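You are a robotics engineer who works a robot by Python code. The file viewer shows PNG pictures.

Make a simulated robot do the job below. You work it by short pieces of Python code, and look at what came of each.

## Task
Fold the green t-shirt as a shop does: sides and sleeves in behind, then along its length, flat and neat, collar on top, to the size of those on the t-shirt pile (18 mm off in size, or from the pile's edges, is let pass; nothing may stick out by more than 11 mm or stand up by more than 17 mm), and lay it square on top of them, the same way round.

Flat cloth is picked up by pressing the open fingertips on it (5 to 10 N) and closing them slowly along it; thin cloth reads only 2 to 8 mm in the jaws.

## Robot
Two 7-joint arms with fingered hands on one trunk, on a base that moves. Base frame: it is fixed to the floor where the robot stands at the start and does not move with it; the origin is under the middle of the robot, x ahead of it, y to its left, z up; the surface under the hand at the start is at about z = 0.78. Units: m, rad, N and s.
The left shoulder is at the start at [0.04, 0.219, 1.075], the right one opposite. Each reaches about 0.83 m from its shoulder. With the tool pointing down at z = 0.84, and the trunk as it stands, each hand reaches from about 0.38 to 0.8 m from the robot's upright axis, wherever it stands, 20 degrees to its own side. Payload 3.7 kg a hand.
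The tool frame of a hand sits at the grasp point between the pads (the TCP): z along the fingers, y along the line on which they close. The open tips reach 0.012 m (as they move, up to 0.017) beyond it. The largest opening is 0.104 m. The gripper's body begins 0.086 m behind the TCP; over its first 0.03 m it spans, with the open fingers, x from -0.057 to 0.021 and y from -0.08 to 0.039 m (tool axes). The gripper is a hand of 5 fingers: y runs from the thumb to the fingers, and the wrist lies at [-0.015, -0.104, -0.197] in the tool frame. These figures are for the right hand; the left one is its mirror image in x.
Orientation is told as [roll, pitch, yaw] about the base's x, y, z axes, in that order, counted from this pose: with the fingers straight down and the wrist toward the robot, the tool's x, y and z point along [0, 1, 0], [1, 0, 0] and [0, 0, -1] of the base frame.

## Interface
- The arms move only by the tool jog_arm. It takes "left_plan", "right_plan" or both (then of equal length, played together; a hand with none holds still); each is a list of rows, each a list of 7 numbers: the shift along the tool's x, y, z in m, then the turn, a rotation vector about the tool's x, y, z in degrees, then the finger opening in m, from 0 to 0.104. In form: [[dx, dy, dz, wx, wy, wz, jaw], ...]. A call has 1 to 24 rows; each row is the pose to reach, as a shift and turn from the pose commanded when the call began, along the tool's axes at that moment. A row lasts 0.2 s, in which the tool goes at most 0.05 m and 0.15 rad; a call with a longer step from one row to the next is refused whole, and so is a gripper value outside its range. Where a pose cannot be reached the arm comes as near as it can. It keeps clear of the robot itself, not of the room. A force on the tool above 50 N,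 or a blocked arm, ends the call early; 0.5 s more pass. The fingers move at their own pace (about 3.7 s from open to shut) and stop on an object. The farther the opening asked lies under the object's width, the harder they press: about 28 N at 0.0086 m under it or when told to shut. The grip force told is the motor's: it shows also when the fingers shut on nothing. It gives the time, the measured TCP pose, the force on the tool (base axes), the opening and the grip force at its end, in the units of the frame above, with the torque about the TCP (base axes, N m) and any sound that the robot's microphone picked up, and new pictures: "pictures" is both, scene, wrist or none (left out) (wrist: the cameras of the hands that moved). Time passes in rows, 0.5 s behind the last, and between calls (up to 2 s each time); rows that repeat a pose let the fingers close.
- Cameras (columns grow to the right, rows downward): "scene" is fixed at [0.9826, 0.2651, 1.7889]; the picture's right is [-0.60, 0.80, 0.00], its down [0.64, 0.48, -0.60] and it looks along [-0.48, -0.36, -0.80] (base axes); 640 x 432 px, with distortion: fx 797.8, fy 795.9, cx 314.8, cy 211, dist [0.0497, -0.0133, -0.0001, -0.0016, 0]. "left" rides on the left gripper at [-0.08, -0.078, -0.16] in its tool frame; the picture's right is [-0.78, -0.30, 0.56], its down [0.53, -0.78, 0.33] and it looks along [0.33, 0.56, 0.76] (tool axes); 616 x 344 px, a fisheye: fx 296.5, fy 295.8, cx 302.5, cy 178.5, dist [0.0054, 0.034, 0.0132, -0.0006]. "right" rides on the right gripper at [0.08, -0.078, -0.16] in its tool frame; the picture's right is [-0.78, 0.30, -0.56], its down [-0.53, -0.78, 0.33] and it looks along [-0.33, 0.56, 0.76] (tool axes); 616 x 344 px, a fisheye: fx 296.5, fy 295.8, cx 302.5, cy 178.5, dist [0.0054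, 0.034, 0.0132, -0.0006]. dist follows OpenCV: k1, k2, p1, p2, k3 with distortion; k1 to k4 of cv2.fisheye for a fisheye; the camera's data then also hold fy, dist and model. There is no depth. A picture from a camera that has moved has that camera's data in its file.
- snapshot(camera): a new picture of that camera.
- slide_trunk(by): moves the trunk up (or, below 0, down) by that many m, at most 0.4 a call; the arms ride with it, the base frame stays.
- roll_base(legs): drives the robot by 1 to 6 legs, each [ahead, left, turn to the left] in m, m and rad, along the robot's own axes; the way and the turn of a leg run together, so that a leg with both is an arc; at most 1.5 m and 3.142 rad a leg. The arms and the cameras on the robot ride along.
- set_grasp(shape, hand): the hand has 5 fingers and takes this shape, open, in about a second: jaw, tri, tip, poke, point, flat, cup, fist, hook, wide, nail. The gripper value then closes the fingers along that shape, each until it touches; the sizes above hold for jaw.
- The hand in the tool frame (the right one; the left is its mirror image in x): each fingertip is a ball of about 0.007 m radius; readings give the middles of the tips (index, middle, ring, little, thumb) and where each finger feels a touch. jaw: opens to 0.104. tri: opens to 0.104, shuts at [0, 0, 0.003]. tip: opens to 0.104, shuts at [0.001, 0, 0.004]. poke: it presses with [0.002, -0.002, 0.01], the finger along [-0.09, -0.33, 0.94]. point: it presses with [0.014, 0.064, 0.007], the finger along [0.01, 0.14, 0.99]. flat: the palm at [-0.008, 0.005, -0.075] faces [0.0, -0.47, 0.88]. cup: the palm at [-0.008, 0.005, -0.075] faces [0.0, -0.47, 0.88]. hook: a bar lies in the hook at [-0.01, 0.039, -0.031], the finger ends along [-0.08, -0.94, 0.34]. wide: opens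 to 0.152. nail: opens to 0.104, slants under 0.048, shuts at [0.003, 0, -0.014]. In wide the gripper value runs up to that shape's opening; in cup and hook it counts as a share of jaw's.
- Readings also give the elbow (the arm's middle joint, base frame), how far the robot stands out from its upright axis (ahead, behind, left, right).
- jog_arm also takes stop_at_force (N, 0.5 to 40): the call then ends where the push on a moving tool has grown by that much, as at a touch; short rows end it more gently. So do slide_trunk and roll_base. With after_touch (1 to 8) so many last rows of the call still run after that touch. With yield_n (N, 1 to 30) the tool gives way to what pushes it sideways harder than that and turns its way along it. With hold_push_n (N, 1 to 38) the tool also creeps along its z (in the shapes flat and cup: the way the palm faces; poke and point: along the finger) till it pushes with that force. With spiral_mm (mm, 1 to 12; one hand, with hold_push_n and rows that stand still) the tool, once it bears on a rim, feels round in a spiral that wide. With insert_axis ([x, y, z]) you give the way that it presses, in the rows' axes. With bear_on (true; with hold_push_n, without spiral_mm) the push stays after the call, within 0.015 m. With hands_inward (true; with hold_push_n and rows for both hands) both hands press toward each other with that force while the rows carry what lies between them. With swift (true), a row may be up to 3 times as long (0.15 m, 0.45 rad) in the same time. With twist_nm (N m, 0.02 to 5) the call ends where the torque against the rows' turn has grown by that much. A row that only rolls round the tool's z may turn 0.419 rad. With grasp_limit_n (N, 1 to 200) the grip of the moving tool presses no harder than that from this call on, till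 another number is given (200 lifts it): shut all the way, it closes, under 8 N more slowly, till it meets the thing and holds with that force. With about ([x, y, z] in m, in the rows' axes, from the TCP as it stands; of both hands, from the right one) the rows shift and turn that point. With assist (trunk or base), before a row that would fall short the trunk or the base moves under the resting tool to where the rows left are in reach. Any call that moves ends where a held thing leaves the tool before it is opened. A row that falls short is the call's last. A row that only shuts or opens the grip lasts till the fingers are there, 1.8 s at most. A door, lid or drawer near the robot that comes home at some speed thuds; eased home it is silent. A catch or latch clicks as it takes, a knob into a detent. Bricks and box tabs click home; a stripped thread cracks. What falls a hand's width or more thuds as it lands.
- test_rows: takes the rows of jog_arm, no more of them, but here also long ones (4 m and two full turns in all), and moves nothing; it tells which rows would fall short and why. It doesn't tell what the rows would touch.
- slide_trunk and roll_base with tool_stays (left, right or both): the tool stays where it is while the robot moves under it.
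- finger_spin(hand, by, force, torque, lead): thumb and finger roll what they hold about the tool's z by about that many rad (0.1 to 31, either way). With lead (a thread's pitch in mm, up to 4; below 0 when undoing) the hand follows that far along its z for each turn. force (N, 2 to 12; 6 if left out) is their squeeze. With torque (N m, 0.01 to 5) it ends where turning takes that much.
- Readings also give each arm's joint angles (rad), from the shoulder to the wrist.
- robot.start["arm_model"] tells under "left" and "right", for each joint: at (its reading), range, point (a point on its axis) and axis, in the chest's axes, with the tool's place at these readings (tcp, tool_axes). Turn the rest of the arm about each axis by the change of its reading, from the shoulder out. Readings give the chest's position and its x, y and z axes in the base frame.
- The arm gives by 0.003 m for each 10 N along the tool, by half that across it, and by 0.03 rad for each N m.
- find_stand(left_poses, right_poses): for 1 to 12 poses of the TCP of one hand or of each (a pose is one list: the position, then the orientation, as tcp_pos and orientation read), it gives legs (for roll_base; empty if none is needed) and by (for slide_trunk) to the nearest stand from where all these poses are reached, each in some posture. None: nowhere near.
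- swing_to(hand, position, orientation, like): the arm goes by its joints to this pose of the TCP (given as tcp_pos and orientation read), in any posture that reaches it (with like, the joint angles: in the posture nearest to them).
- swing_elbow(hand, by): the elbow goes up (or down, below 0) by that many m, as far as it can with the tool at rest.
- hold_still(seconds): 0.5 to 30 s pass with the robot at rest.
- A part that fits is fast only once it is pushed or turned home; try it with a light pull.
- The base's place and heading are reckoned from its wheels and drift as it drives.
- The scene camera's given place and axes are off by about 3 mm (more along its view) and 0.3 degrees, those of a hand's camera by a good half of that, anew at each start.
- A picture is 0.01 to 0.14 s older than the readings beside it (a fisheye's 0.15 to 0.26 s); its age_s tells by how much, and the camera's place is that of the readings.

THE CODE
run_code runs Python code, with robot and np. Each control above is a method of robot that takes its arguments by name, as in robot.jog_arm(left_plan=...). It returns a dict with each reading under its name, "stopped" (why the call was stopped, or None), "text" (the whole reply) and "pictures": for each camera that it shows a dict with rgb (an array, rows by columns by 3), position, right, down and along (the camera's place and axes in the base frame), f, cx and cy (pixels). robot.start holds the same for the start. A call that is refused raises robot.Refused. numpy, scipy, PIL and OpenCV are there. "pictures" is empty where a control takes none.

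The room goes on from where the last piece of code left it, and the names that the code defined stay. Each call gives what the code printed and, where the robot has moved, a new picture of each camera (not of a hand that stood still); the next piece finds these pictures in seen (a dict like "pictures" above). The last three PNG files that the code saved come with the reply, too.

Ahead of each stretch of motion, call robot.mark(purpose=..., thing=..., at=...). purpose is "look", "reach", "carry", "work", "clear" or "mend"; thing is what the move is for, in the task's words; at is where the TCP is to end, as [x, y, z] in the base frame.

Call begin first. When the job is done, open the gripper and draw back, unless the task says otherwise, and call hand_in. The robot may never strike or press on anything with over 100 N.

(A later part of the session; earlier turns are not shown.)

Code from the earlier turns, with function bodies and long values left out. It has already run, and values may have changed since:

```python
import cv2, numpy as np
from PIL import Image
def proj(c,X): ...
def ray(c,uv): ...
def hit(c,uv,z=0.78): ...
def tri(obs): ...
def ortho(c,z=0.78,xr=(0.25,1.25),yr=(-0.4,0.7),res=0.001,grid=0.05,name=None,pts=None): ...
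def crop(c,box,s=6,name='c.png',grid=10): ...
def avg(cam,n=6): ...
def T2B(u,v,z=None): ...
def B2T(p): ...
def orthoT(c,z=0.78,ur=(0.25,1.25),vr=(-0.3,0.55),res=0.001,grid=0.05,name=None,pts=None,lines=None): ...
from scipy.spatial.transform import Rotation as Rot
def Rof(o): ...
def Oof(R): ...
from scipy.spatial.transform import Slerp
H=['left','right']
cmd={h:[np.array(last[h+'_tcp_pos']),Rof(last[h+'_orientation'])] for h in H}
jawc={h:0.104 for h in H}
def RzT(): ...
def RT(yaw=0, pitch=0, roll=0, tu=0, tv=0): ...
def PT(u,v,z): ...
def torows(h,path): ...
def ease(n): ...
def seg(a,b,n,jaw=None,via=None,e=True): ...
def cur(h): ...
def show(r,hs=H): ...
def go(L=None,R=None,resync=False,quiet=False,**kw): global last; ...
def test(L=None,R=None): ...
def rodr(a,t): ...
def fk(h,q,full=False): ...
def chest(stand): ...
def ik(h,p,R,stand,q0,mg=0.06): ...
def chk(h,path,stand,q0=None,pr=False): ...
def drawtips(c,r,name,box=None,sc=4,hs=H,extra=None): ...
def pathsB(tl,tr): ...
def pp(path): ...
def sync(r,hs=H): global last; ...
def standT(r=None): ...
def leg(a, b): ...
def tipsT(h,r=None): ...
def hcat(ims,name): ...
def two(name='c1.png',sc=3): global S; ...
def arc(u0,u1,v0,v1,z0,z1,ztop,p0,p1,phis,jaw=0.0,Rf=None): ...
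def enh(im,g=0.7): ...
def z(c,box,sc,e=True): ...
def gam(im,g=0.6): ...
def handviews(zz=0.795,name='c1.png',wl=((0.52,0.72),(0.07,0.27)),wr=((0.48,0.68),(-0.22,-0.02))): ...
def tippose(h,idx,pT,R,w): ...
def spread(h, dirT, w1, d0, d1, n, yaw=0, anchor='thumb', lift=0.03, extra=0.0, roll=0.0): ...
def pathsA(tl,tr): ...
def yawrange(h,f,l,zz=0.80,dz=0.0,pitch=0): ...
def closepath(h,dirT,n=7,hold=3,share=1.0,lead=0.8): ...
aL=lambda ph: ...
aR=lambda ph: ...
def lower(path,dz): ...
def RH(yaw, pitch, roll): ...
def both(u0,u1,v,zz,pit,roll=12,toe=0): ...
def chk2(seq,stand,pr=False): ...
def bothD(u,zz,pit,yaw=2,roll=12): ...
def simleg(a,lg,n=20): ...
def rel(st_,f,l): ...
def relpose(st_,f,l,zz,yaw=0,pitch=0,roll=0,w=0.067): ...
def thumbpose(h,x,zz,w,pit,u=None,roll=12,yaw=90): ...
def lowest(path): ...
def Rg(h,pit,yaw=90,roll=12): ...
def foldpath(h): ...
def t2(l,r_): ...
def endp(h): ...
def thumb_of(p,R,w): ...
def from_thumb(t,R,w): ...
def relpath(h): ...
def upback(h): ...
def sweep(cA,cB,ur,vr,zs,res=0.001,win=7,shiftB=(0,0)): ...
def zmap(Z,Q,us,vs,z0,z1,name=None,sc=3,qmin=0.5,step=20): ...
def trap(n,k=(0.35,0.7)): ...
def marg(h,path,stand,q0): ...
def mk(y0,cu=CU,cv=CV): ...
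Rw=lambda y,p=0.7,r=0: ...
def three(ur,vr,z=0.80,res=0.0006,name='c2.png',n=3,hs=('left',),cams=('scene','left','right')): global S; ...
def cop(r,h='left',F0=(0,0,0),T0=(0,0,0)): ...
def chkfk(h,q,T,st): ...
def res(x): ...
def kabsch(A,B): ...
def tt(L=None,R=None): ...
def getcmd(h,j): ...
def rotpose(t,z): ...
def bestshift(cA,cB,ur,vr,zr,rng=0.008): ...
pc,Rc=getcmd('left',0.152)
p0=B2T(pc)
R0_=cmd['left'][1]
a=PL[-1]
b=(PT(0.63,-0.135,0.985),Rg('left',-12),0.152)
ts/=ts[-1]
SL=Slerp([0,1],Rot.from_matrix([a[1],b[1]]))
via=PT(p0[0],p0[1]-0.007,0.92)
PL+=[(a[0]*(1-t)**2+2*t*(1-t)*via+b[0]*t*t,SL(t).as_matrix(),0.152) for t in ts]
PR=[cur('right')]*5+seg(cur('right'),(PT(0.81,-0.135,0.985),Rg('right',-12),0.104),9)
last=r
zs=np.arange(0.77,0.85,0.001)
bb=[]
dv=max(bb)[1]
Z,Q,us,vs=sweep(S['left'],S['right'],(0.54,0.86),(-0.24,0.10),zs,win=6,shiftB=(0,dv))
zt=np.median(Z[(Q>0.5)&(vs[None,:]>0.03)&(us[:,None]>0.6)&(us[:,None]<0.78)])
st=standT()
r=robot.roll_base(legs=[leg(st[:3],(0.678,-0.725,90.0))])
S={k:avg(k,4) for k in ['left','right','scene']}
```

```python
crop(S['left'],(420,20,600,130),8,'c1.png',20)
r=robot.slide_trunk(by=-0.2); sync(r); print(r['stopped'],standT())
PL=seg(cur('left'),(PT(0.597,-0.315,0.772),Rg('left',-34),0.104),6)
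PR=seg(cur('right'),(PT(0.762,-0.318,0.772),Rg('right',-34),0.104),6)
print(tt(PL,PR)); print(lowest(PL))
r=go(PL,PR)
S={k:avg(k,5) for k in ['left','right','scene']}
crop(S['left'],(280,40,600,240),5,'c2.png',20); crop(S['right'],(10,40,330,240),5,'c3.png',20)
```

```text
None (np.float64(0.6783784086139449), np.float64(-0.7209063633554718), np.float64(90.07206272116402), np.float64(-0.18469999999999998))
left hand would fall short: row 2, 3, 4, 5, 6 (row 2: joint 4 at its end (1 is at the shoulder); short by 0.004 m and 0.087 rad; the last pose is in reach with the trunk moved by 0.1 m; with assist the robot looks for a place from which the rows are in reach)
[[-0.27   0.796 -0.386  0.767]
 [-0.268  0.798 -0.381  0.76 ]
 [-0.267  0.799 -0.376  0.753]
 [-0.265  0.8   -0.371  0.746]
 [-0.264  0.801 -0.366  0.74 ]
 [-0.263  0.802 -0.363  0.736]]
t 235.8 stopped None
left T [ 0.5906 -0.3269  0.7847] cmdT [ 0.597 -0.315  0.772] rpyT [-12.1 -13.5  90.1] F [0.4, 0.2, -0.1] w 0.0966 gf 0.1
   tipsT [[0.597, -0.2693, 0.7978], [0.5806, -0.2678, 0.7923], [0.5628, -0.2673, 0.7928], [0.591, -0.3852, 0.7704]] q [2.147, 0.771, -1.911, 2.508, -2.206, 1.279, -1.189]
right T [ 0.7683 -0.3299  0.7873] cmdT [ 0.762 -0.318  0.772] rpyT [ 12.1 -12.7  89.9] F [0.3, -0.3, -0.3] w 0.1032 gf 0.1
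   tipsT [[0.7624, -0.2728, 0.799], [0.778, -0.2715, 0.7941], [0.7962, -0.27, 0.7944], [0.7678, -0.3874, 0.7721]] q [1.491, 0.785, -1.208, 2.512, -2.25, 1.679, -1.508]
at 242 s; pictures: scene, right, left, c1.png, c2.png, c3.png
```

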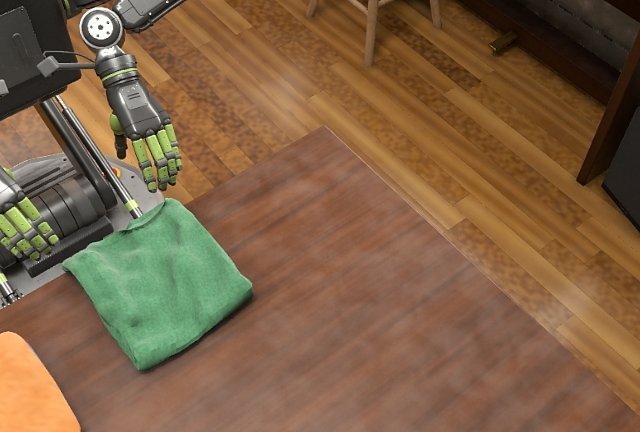

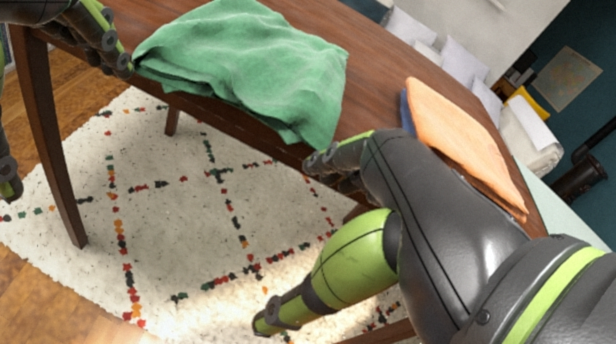

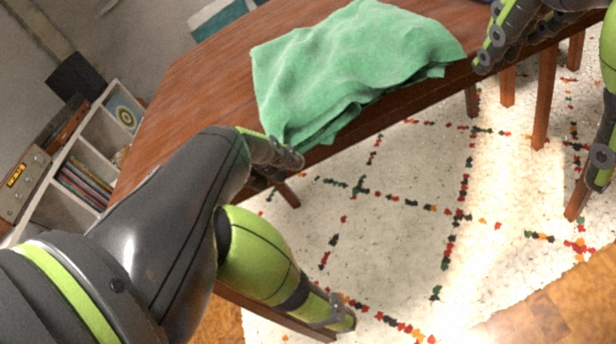

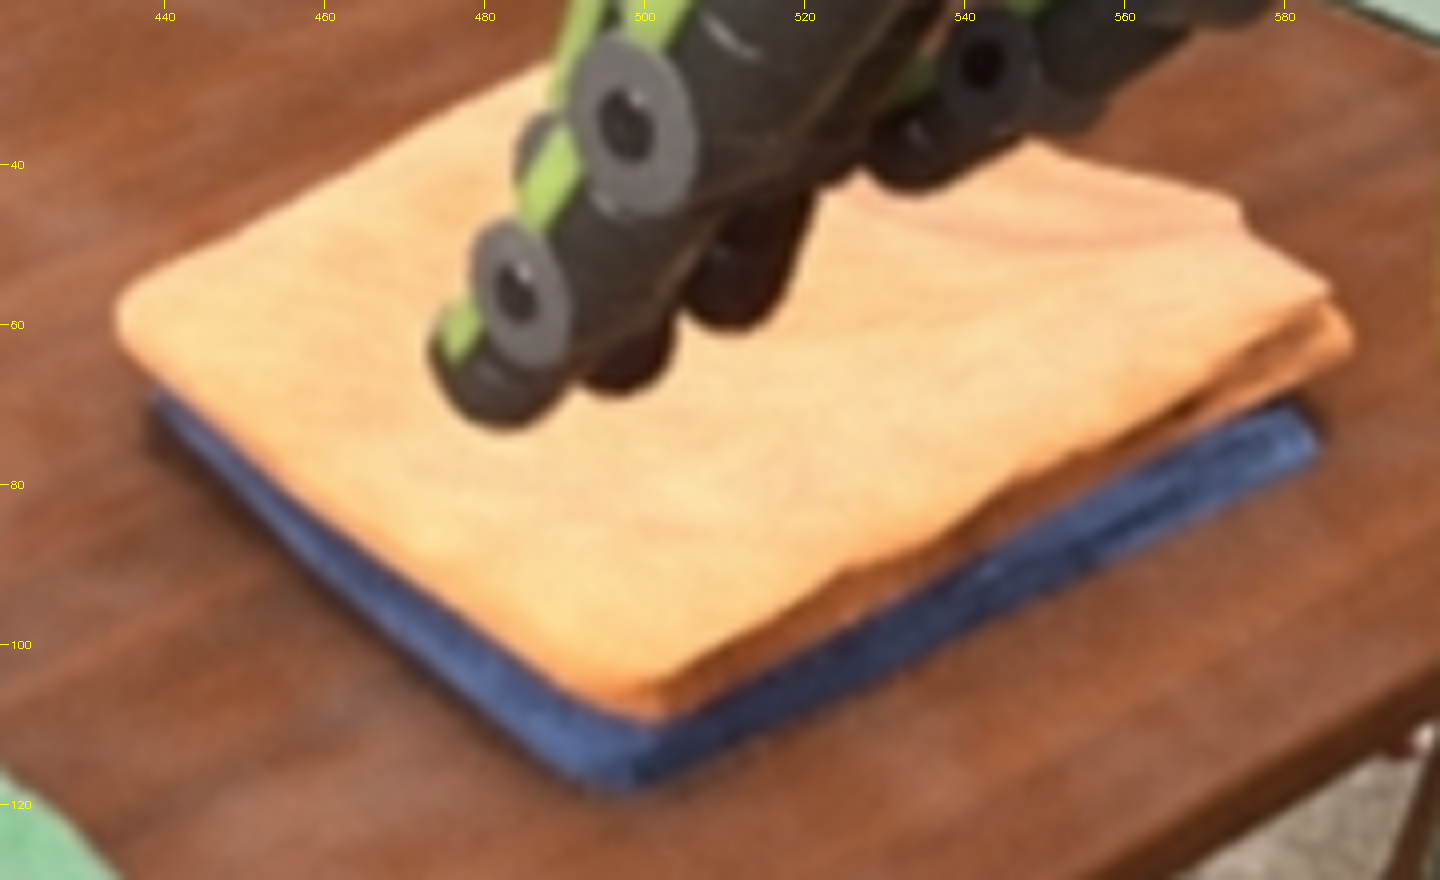

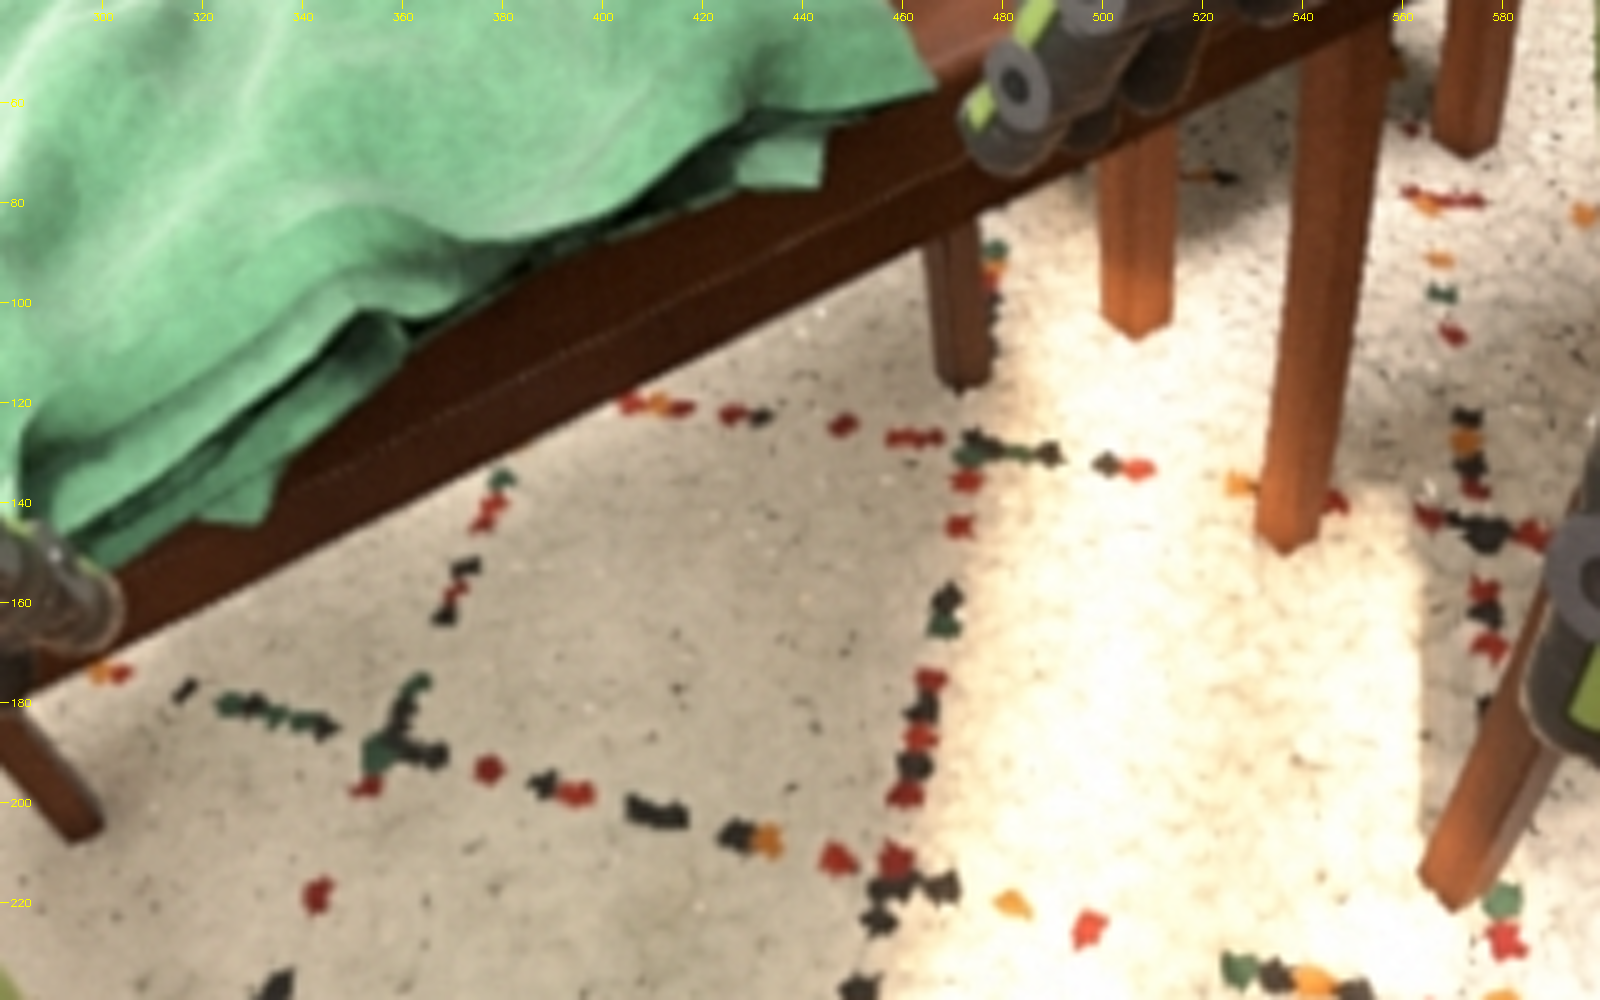

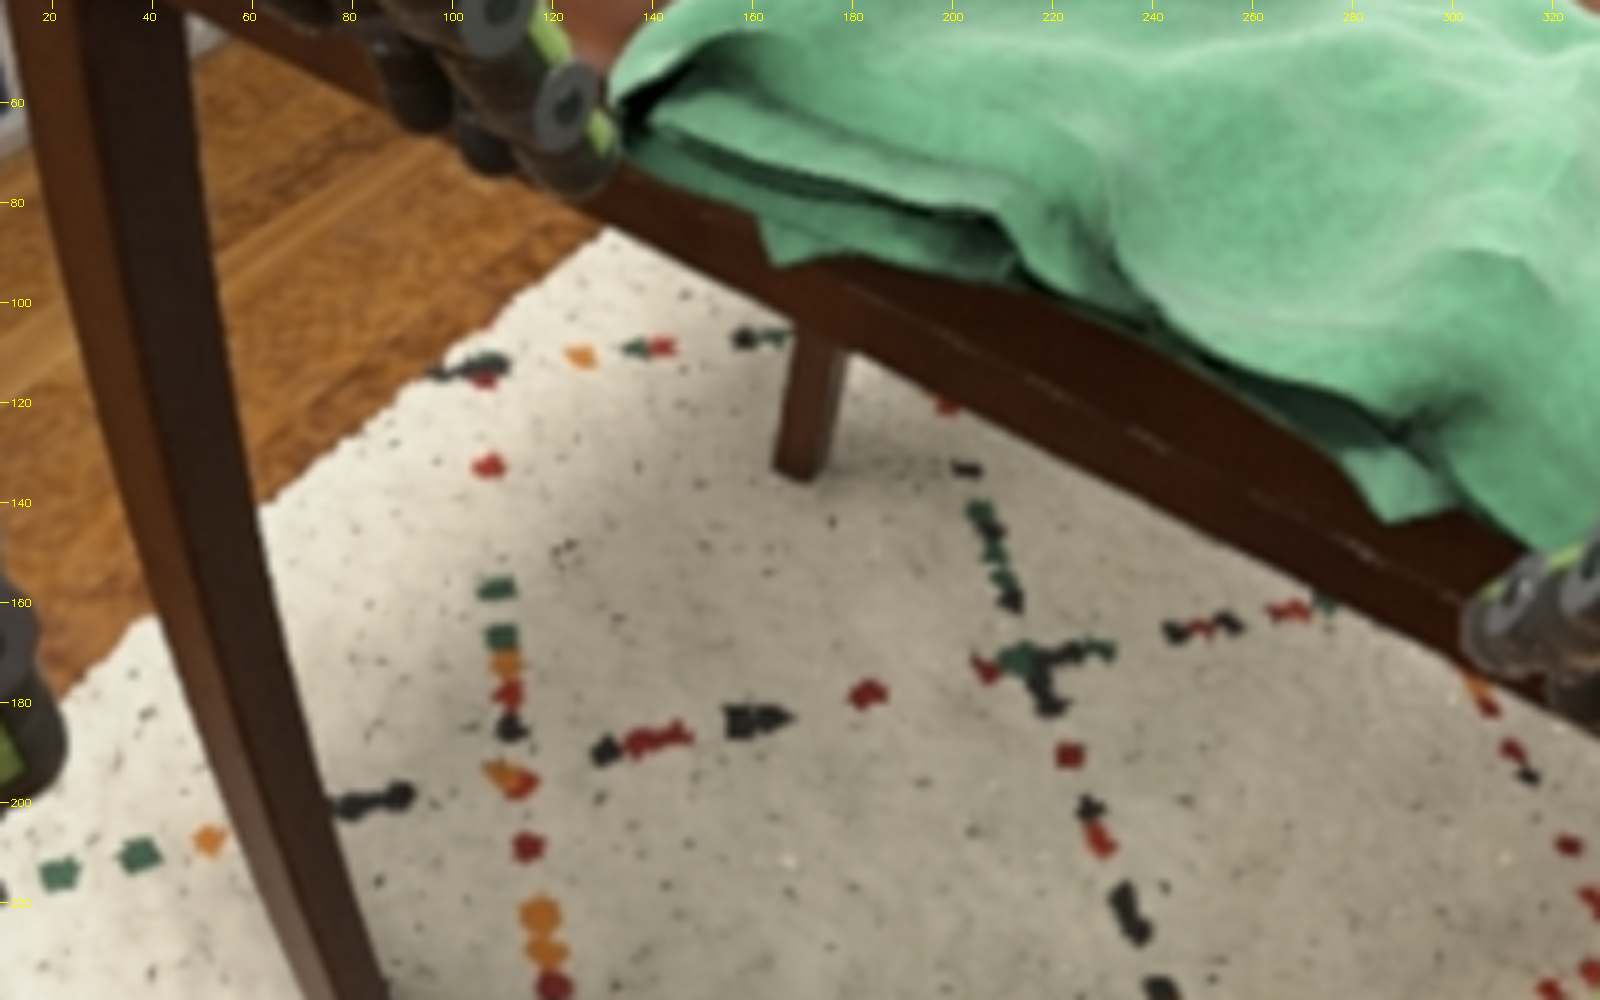

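```python
for h in H: getcmd(h,0.104)
S={k:avg(k,10) for k in ['left','right']}|{'scene':S['scene']}
def front(c,v0=-0.235,ur=(0.55,0.80),zr=(0.755,0.85),res=0.0002,gain=1.0):
    us=np.arange(ur[0],ur[1],res); zz=np.arange(zr[1],zr[0],-res); U,Zz=np.meshgrid(us,zz)
    X=np.stack([U,np.full_like(U,v0),Zz],-1); B=X@RzT().T
    uv=proj(c,B).astype(np.float32); im=cv2.remap(c['rgb'],uv[...,0],uv[...,1],cv2.INTER_CUBIC)
    im=np.ascontiguousarray((255*(im/255.)**gain).astype(np.uint8))
    for x in np.arange(np.ceil(ur[0]/0.02)*0.02,ur[1],0.02):
        q=int((x-ur[0])/res); cv2.line(im,(q,0),(q,10),(255,255,0),1); cv2.putText(im,f'{x:.2f}',(q-14,22),0,0.4,(255,255,0),1)
    for z in np.arange(np.ceil(zr[0]/0.01)*0.01,zr[1],0.01):
        q=int((zr[1]-z)/res); cv2.line(im,(0,q),(10,q),(255,255,0),1); cv2.putText(im,f'{z:.2f}',(12,q+4),0,0.4,(255,255,0),1)
    return im
print(PT(0.6,-0.2,0.8),np.array([0.6,-0.2,0.8])@RzT().T)
Image.fromarray(np.vstack([front(S['left'],gain=0.8),front(S['right'],gain=0.7)])).save('c1.png')
print(B2T(S['left']['position']),B2T(S['right']['position']))
```

```text
every row is in reach
left fingertips at [ 0.5905 -0.3266  0.7844] [-10.3 -13.5  90.1]
every row is in reach
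right fingertips a [ 0.7681 -0.3296  0.7869] [ 11.1 -12.3  89.9]
[ 0.52839909 -0.34755489  0.8       ] [ 0.52839909 -0.34755489  0.8       ]
[ 0.63619082 -0.44218238  0.9351    ] [ 0.72390465 -0.44398903  0.9398    ]
at 253 s; pictures: scene, c1.png
```

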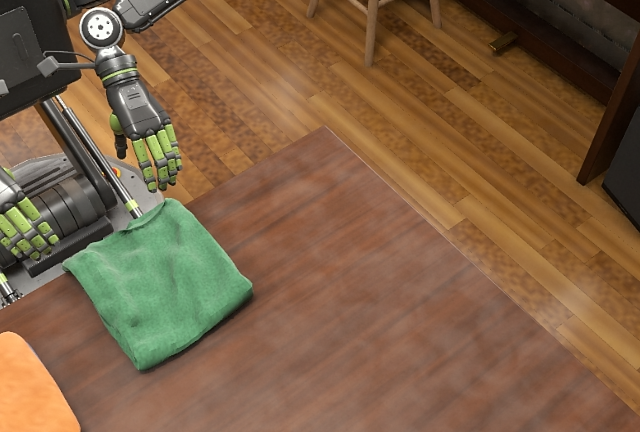

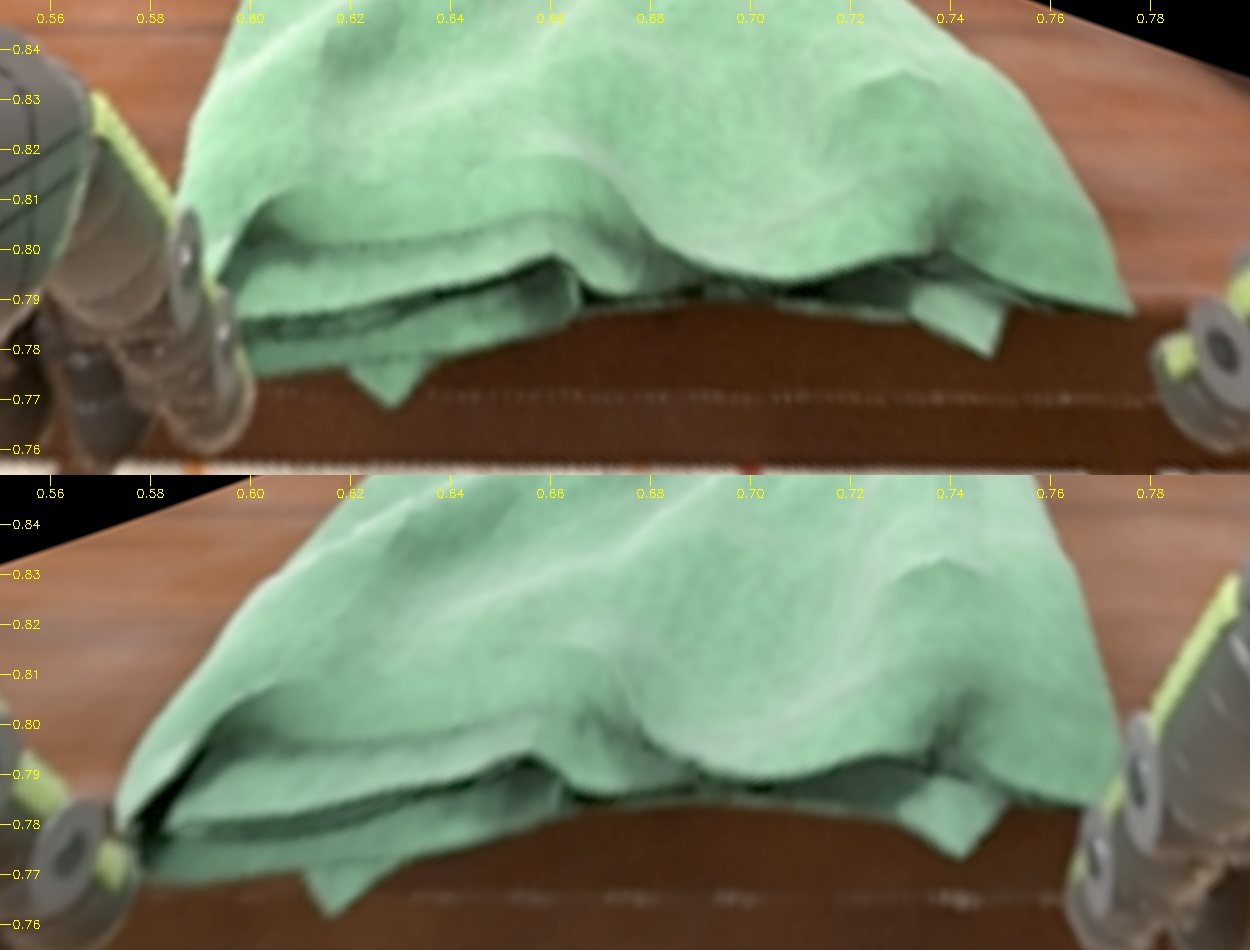

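```python
sync(last)
def ok(L=None,R=None):
    s=tt(L,R); 
    if not s.startswith('every'): print(s)
    return s.startswith('every')
PL=seg(cur('left'),(PT(0.49,-0.285,0.83),Rg('left',-22),0.104),8,via=PT(0.56,-0.32,0.82))
PR=seg(cur('right'),(PT(0.728,-0.215,0.86),RT(yaw=90,pitch=-26,roll=2),0.104),8,via=PT(0.76,-0.29,0.86))
print(lowest(PR))
if ok(PL,PR):
    robot.mark(purpose="mend",thing="green t-shirt: press the ridge flat",at=[float(x) for x in PT(0.725,-0.15,0.73)])
    r=go(PL,PR)
    r=robot.set_grasp(shape='flat',hand='right'); last=r
    print(r['right_fingertips'],r['right_grip_width']); print(np.round(tipsT('right'),4))
```

```text
[[-0.264  0.809 -0.38   0.782]
 [-0.254  0.826 -0.369  0.795]
 [-0.24   0.843 -0.354  0.808]
 [-0.224  0.858 -0.336  0.819]
 [-0.206  0.869 -0.317  0.827]
 [-0.188  0.877 -0.297  0.831]
 [-0.172  0.881 -0.28   0.832]
 [-0.16   0.882 -0.267  0.831]]
t 258.1 stopped None
left T [ 0.4896 -0.2843  0.8304] cmdT [ 0.49  -0.285  0.83 ] rpyT [-12.2 -22.3  89.9] F [0.5, 0.7, -0.1] w 0.0966 gf 0.1
   tipsT [[0.4962, -0.2293, 0.8521], [0.4798, -0.227, 0.8469], [0.462, -0.2265, 0.8475], [0.4897, -0.3397, 0.8074]] q [2.246, 1.208, -1.972, 2.461, -2.232, 1.072, -1.627]
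right T [ 0.7285 -0.2143  0.8595] cmdT [ 0.728 -0.215  0.86 ] rpyT [  1.6 -25.8  90. ] F [0.5, 0.4, -0.1] w 0.1032 gf 0.1
   tipsT [[0.7228, -0.1608, 0.8829], [0.7391, -0.1597, 0.881], [0.757, -0.1597, 0.8847], [0.7285, -0.2668, 0.8316]] q [1.674, 0.517, -1.325, 2.103, -2.449, 1.688, -1.716]
[[0.0125, 0.0951, -0.0223], [-0.0112, 0.1009, -0.014], [-0.033, 0.0949, -0.0217], [-0.0535, 0.0742, -0.0339], [0.0469, 0.0531, -0.0461]] 0.0
[[ 0.7163 -0.1384  0.9212]
 [ 0.7398 -0.1293  0.9156]
 [ 0.7618 -0.1378  0.9194]
 [ 0.7827 -0.1614  0.9209]
 [ 0.6827 -0.1871  0.9253]]
at 260 s; pictures: scene, right, left
```

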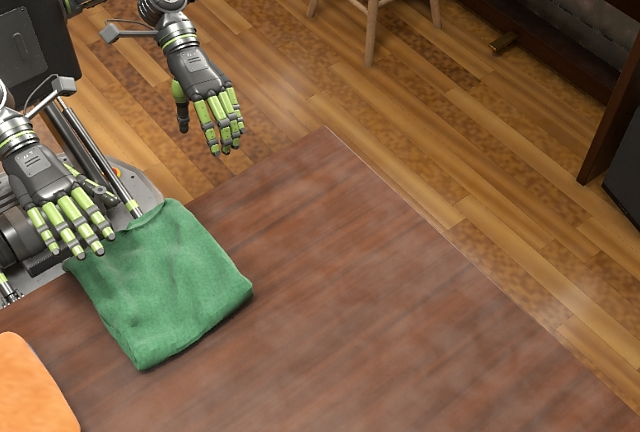

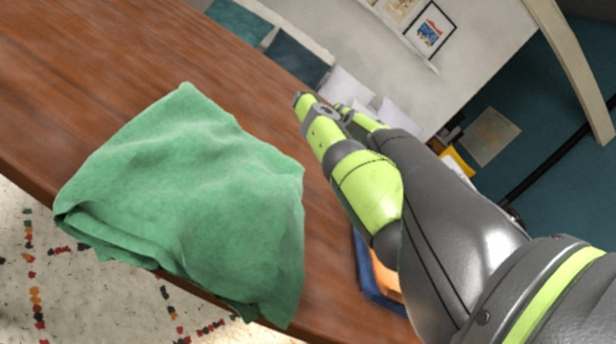

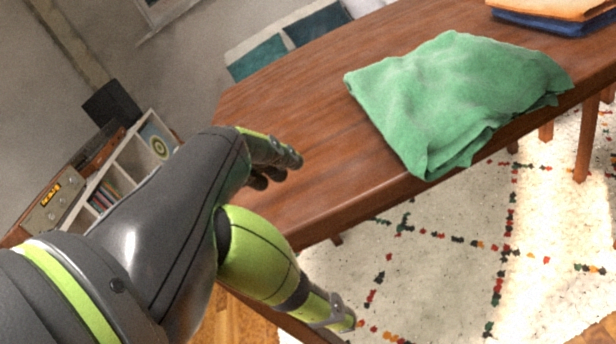

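```python
Rf=RT(yaw=90,pitch=-34.5,roll=0); jawc['right']=0.104
a=cur('right'); b=(PT(0.729,-0.152,0.765),Rf,0.104)
PR=seg(a,b,7,via=PT(0.729,-0.155,0.83))
PR2=[(PT(0.729,-0.152,z),Rf,0.104) for z in np.r_[0.760,0.755,0.750,0.745,0.741,np.arange(0.738,0.716,-0.002)]]
if ok(None,PR+PR2):
    r=go(None,PR,quiet=True); F0=r['right_force']; T0=r['right_wrist_torque']
    r=go(None,PR2,stop_at_force=12)
    print(r['right_fingertips'],r['right_wrist_torque'],F0,T0)
    F=np.array(r['right_force'])-F0; M=np.array(r['right_wrist_torque'])-T0
    print('cop T',B2T(np.array(r['right_tcp_pos'])+np.array([-M[1],M[0],0])/F[2]))
    print([ (k,r[k]) for k in r if 'touch' in k])
    S={k:avg(k,3) for k in ['left','right','scene']}
    crop(S['left'],(330,0,616,200),5,'c1.png',20)
```

```text
t 267.0 stopped stopped in row 13 (right hand): the force on the tool changed by as much as was asked; the commanded pose now lies on the row's line, as far along as the tool got
left T [ 0.4894 -0.2846  0.8306] cmdT [ 0.49  -0.285  0.83 ] rpyT [-12.2 -22.3  89.9] F [0.4, 0.5, 0.1] w 0.0966 gf 0.1
   tipsT [[0.496, -0.2297, 0.8523], [0.4797, -0.2273, 0.8471], [0.4619, -0.2268, 0.8477], [0.4896, -0.34, 0.8076]] q [2.251, 1.208, -1.969, 2.457, -2.225, 1.072, -1.63]
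right T [ 0.7295 -0.1519  0.7346] cmdT [ 0.7295 -0.1519  0.7346] rpyT [  0.  -34.   90.1] F [-0.1, 0.7, 4.1] w 0.0 gf 0.1
   tipsT [[0.7169, -0.0863, 0.8065], [0.7405, -0.0753, 0.8106], [0.7629, -0.0846, 0.8088], [0.6883, -0.1307, 0.8056]] q [1.73, 0.464, -1.927, 1.976, -2.827, 1.391, -1.295]
[[0.0125, 0.0946, -0.0229], [-0.0111, 0.106, -0.0202], [-0.0335, 0.0973, -0.0239], [-0.0535, 0.0729, -0.0331], [0.0412, 0.0573, -0.047]] [-0.18, 0.07, -0.02] [0.4, 0.6, -0.2] [-0.03, 0.02, 0.06]
cop T [ 0.72722785 -0.18863214  0.7346    ]
[]
at 271 s; pictures: scene, right, c1.png
```

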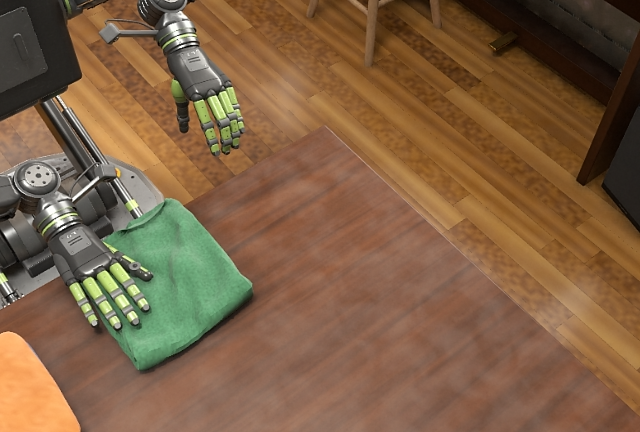

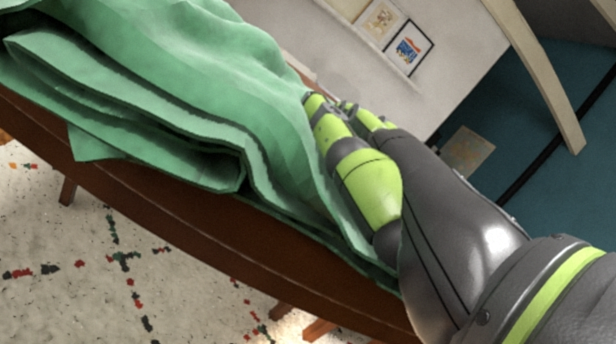

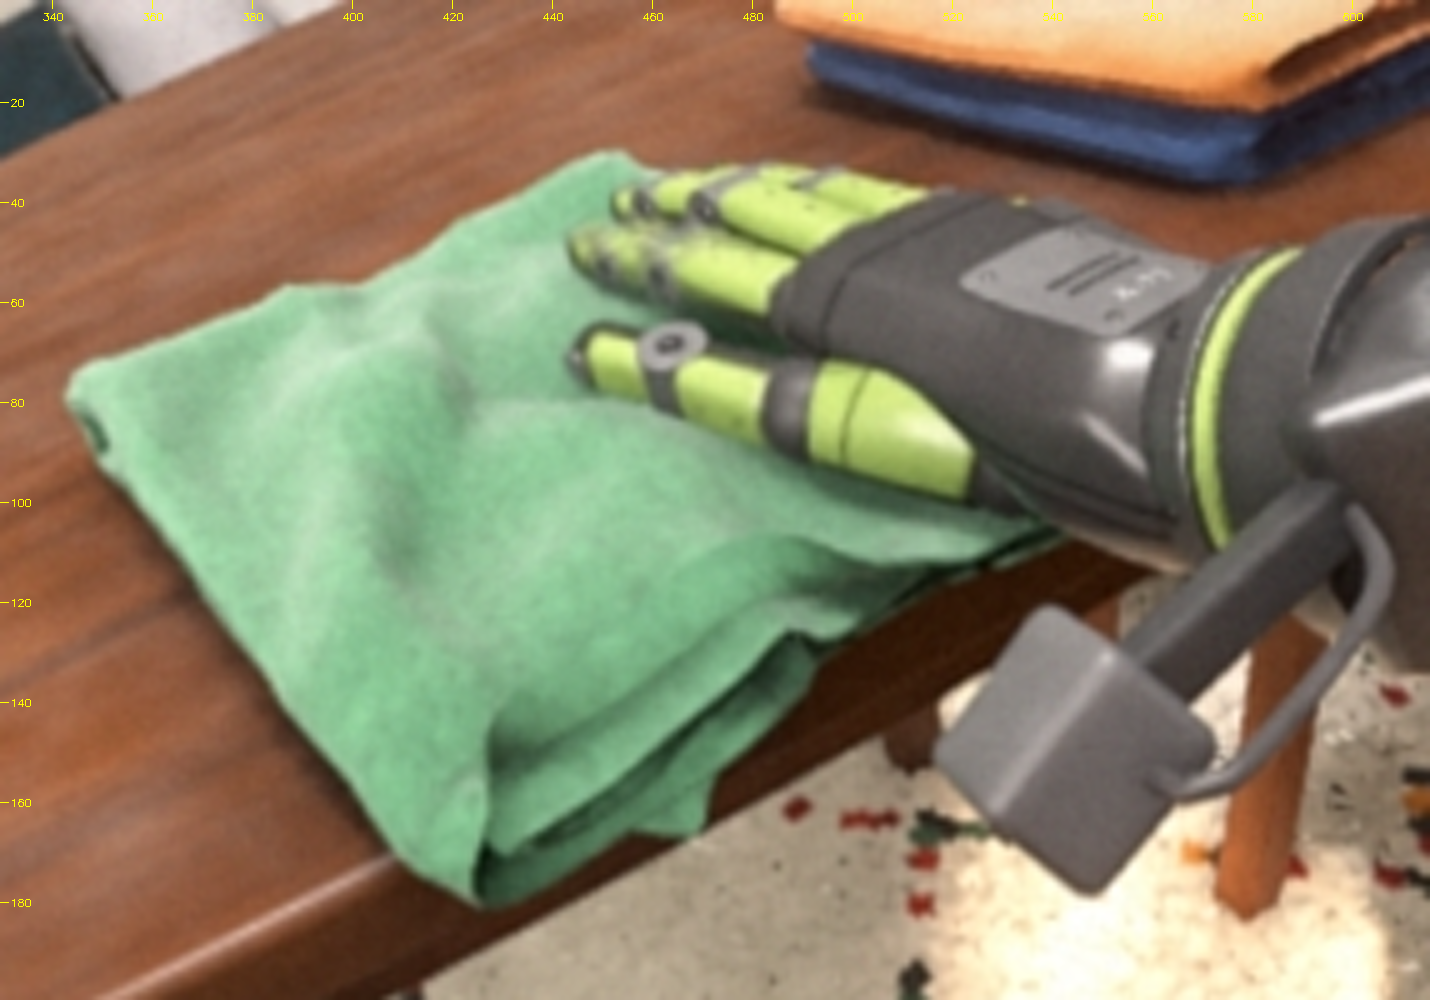

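```python
pc,Rc=np.array(last['right_tcp_pos'])-np.array([0,0,0.001]),RT(yaw=90,pitch=-34.4)
cmd['right']=[pc.copy(),Rc.copy()]
piv=PT(0.729,-0.19,0.795); loc=Rc.T@(pc-piv)
def flatpose(pit,dv=0,dz=0):
    R=RT(yaw=90,pitch=pit); return (piv+R@loc+PT(0,dv,dz),R,0.104)
PR=[flatpose(-33,0,-0.001),flatpose(-31.5,0,-0.002),flatpose(-30,0,-0.002),flatpose(-29.5,0,-0.002),flatpose(-29.5,0,-0.002),flatpose(-29.5,0,-0.002)]+[flatpose(-29.5,-0.035*t,-0.002) for t in trap(7)]
if ok(None,PR):
    robot.mark(purpose="work",thing="green t-shirt: press the ridge flat and draw the open end over the table edge",at=[float(x) for x in PR[-1][0]])
    r=go(None,PR,hold_push_n=15)
    print(r['right_fingertips'],r['right_wrist_torque'])
    F=np.array(r['right_force'])-F0; M=np.array(r['right_wrist_torque'])-T0
    print('cop T',B2T(np.array(r['right_tcp_pos'])+np.array([-M[1],M[0],0])/F[2]))
    S={k:avg(k,3) for k in ['left','right','scene']}
    crop(S['left'],(330,0,616,220),5,'c1.png',20)
```

```text
t 276.8 stopped None
left T [ 0.4895 -0.2851  0.8306] cmdT [ 0.49  -0.285  0.83 ] rpyT [-12.2 -22.3  89.9] F [0.2, 0.4, 0.1] w 0.0966 gf 0.1
   tipsT [[0.4961, -0.2302, 0.8523], [0.4797, -0.2278, 0.8471], [0.4619, -0.2273, 0.8477], [0.4896, -0.3405, 0.8076]] q [2.251, 1.208, -1.969, 2.459, -2.225, 1.072, -1.63]
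right T [ 0.7289 -0.1903  0.7292] cmdT [ 0.7289 -0.1903  0.7292] rpyT [  0.7 -30.1  89.2] F [1.1, 4.1, 15.2] w 0.0959 gf 0.1
   tipsT [[0.7179, -0.1192, 0.7997], [0.7414, -0.1088, 0.7997], [0.7637, -0.1183, 0.7983], [0.6887, -0.1639, 0.799]] q [1.737, 0.476, -1.904, 2.087, -2.749, 1.475, -1.278]
[[0.0123, 0.0967, -0.0253], [-0.0111, 0.106, -0.0202], [-0.0335, 0.0973, -0.0239], [-0.0548, 0.0732, -0.033], [0.0412, 0.0573, -0.047]] [0.0, 0.35, -0.08]
cop T [ 0.70772396 -0.19389233  0.7292    ]
at 281 s; pictures: scene, right, c1.png
```

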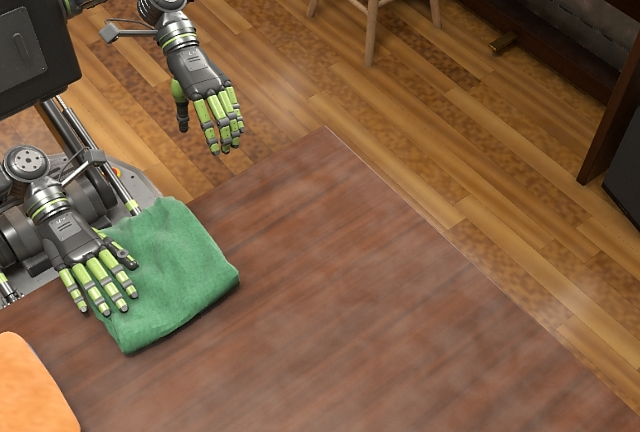

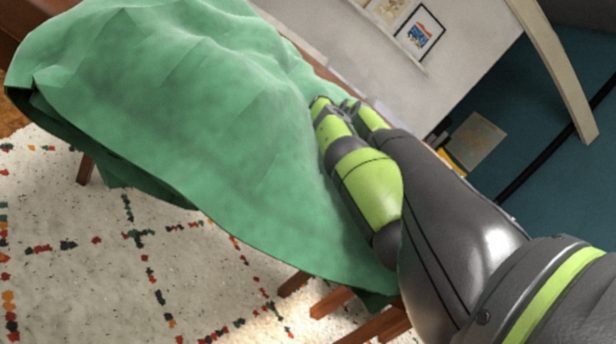

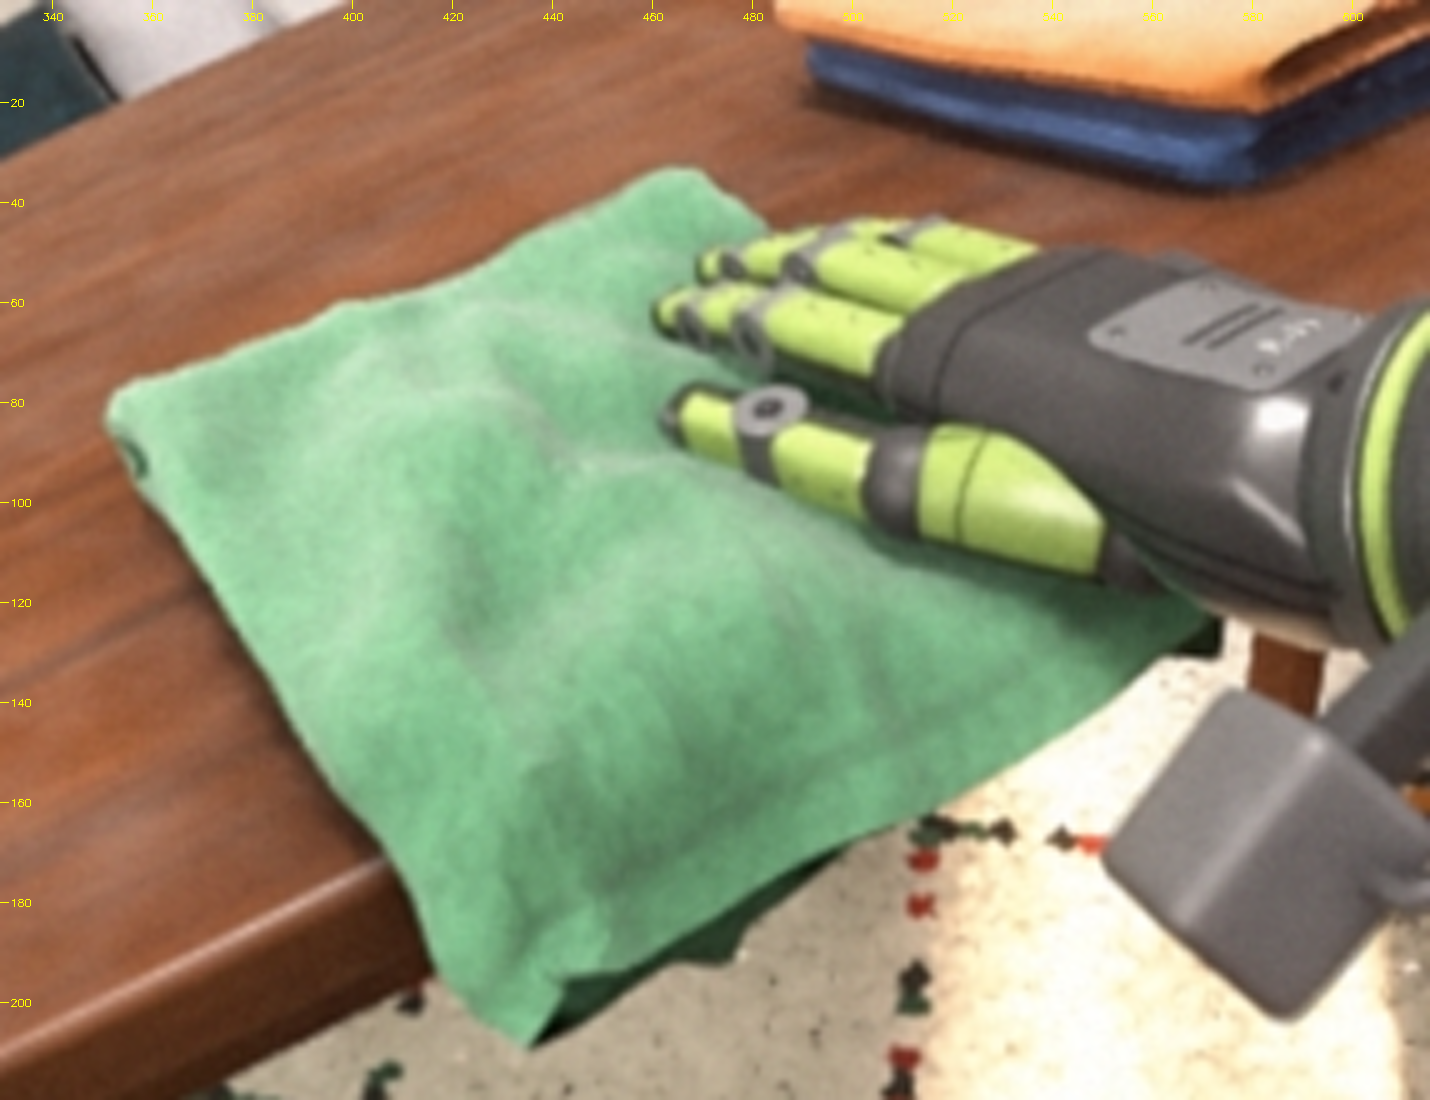

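```python
pc=np.array(last['right_tcp_pos'])-np.array([0,0,0.004]); cmd['right']=[pc.copy(),RT(yaw=90,pitch=-29.5)]
a=cur('right'); p0=B2T(pc)
PR=[(PT(p0[0],p0[1],p0[2]+0.008),a[1],0.104),(PT(p0[0],p0[1],p0[2]+0.025),a[1],0.104)]
PR+=seg(PR[-1],(PT(0.775,-0.235,0.875),Rg('right',-22),0.104),7,via=PT(p0[0]+0.01,p0[1],0.84))
PL=[cur('left')]*3+seg(cur('left'),(PT(0.585,-0.235,0.875),Rg('left',-22),0.104),6)
if ok(PL,PR):
    robot.mark(purpose="reach",thing="green t-shirt: corners of the collar end",at=[float(x) for x in PT(0.76,-0.24,0.796)])
    r=go(PL,PR,quiet=True)
    r=robot.set_grasp(shape='jaw',hand='right'); last=r; show(r)
    S={k:avg(k,6) for k in ['left','right','scene']}
    zs=np.arange(0.77,0.85,0.001); bb=[]
    for dv in np.arange(-0.012,0.003,0.001):
        Z,Q,us,vs=sweep(S['left'],S['right'],(0.6,0.76),(-0.2,-0.06),zs[::2],shiftB=(0,dv)); bb.append((Q.mean(),dv))
    dv=max(bb)[1]; print(max(bb))
    Z,Q,us,vs=sweep(S['left'],S['right'],(0.53,0.83),(-0.29,0.05),zs,win=6,shiftB=(0,dv))
    zmap(Z,Q,us,vs,0.78,0.835,'c1.png',sc=3,qmin=0.5,step=15)
    crop(S['scene'],(40,170,260,370),5,'c3.png',20)
```

```text
t 288.2 stopped None
left T [ 0.585  -0.2349  0.8758] cmdT [ 0.585 -0.235  0.875] rpyT [-12.2 -22.3  89.9] F [0.3, 0.4, -0.1] w 0.0966 gf 0.1
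   tipsT [[0.5916, -0.1799, 0.8975], [0.5752, -0.1776, 0.8923], [0.5574, -0.1771, 0.8929], [0.5851, -0.2903, 0.8528]] q [2.238, 0.777, -1.868, 2.204, -2.136, 1.134, -1.468]
right T [ 0.7762 -0.2363  0.8693] cmdT [ 0.775 -0.235  0.875] rpyT [ 11.6 -22.   90. ] F [0.7, 0.3, -0.7] w 0.0973 gf 0.0
   tipsT [[0.7696, -0.1802, 0.8912], [0.7845, -0.1763, 0.8871], [0.803, -0.1761, 0.8895], [0.7684, -0.2856, 0.8476]] q [2.009, 0.824, -1.623, 2.22, -2.18, 1.279, -1.571]
(np.float32(0.7656224), np.float64(-0.008999999999999998))
at 296 s; pictures: scene, right, left, c1.png, c3.png
```

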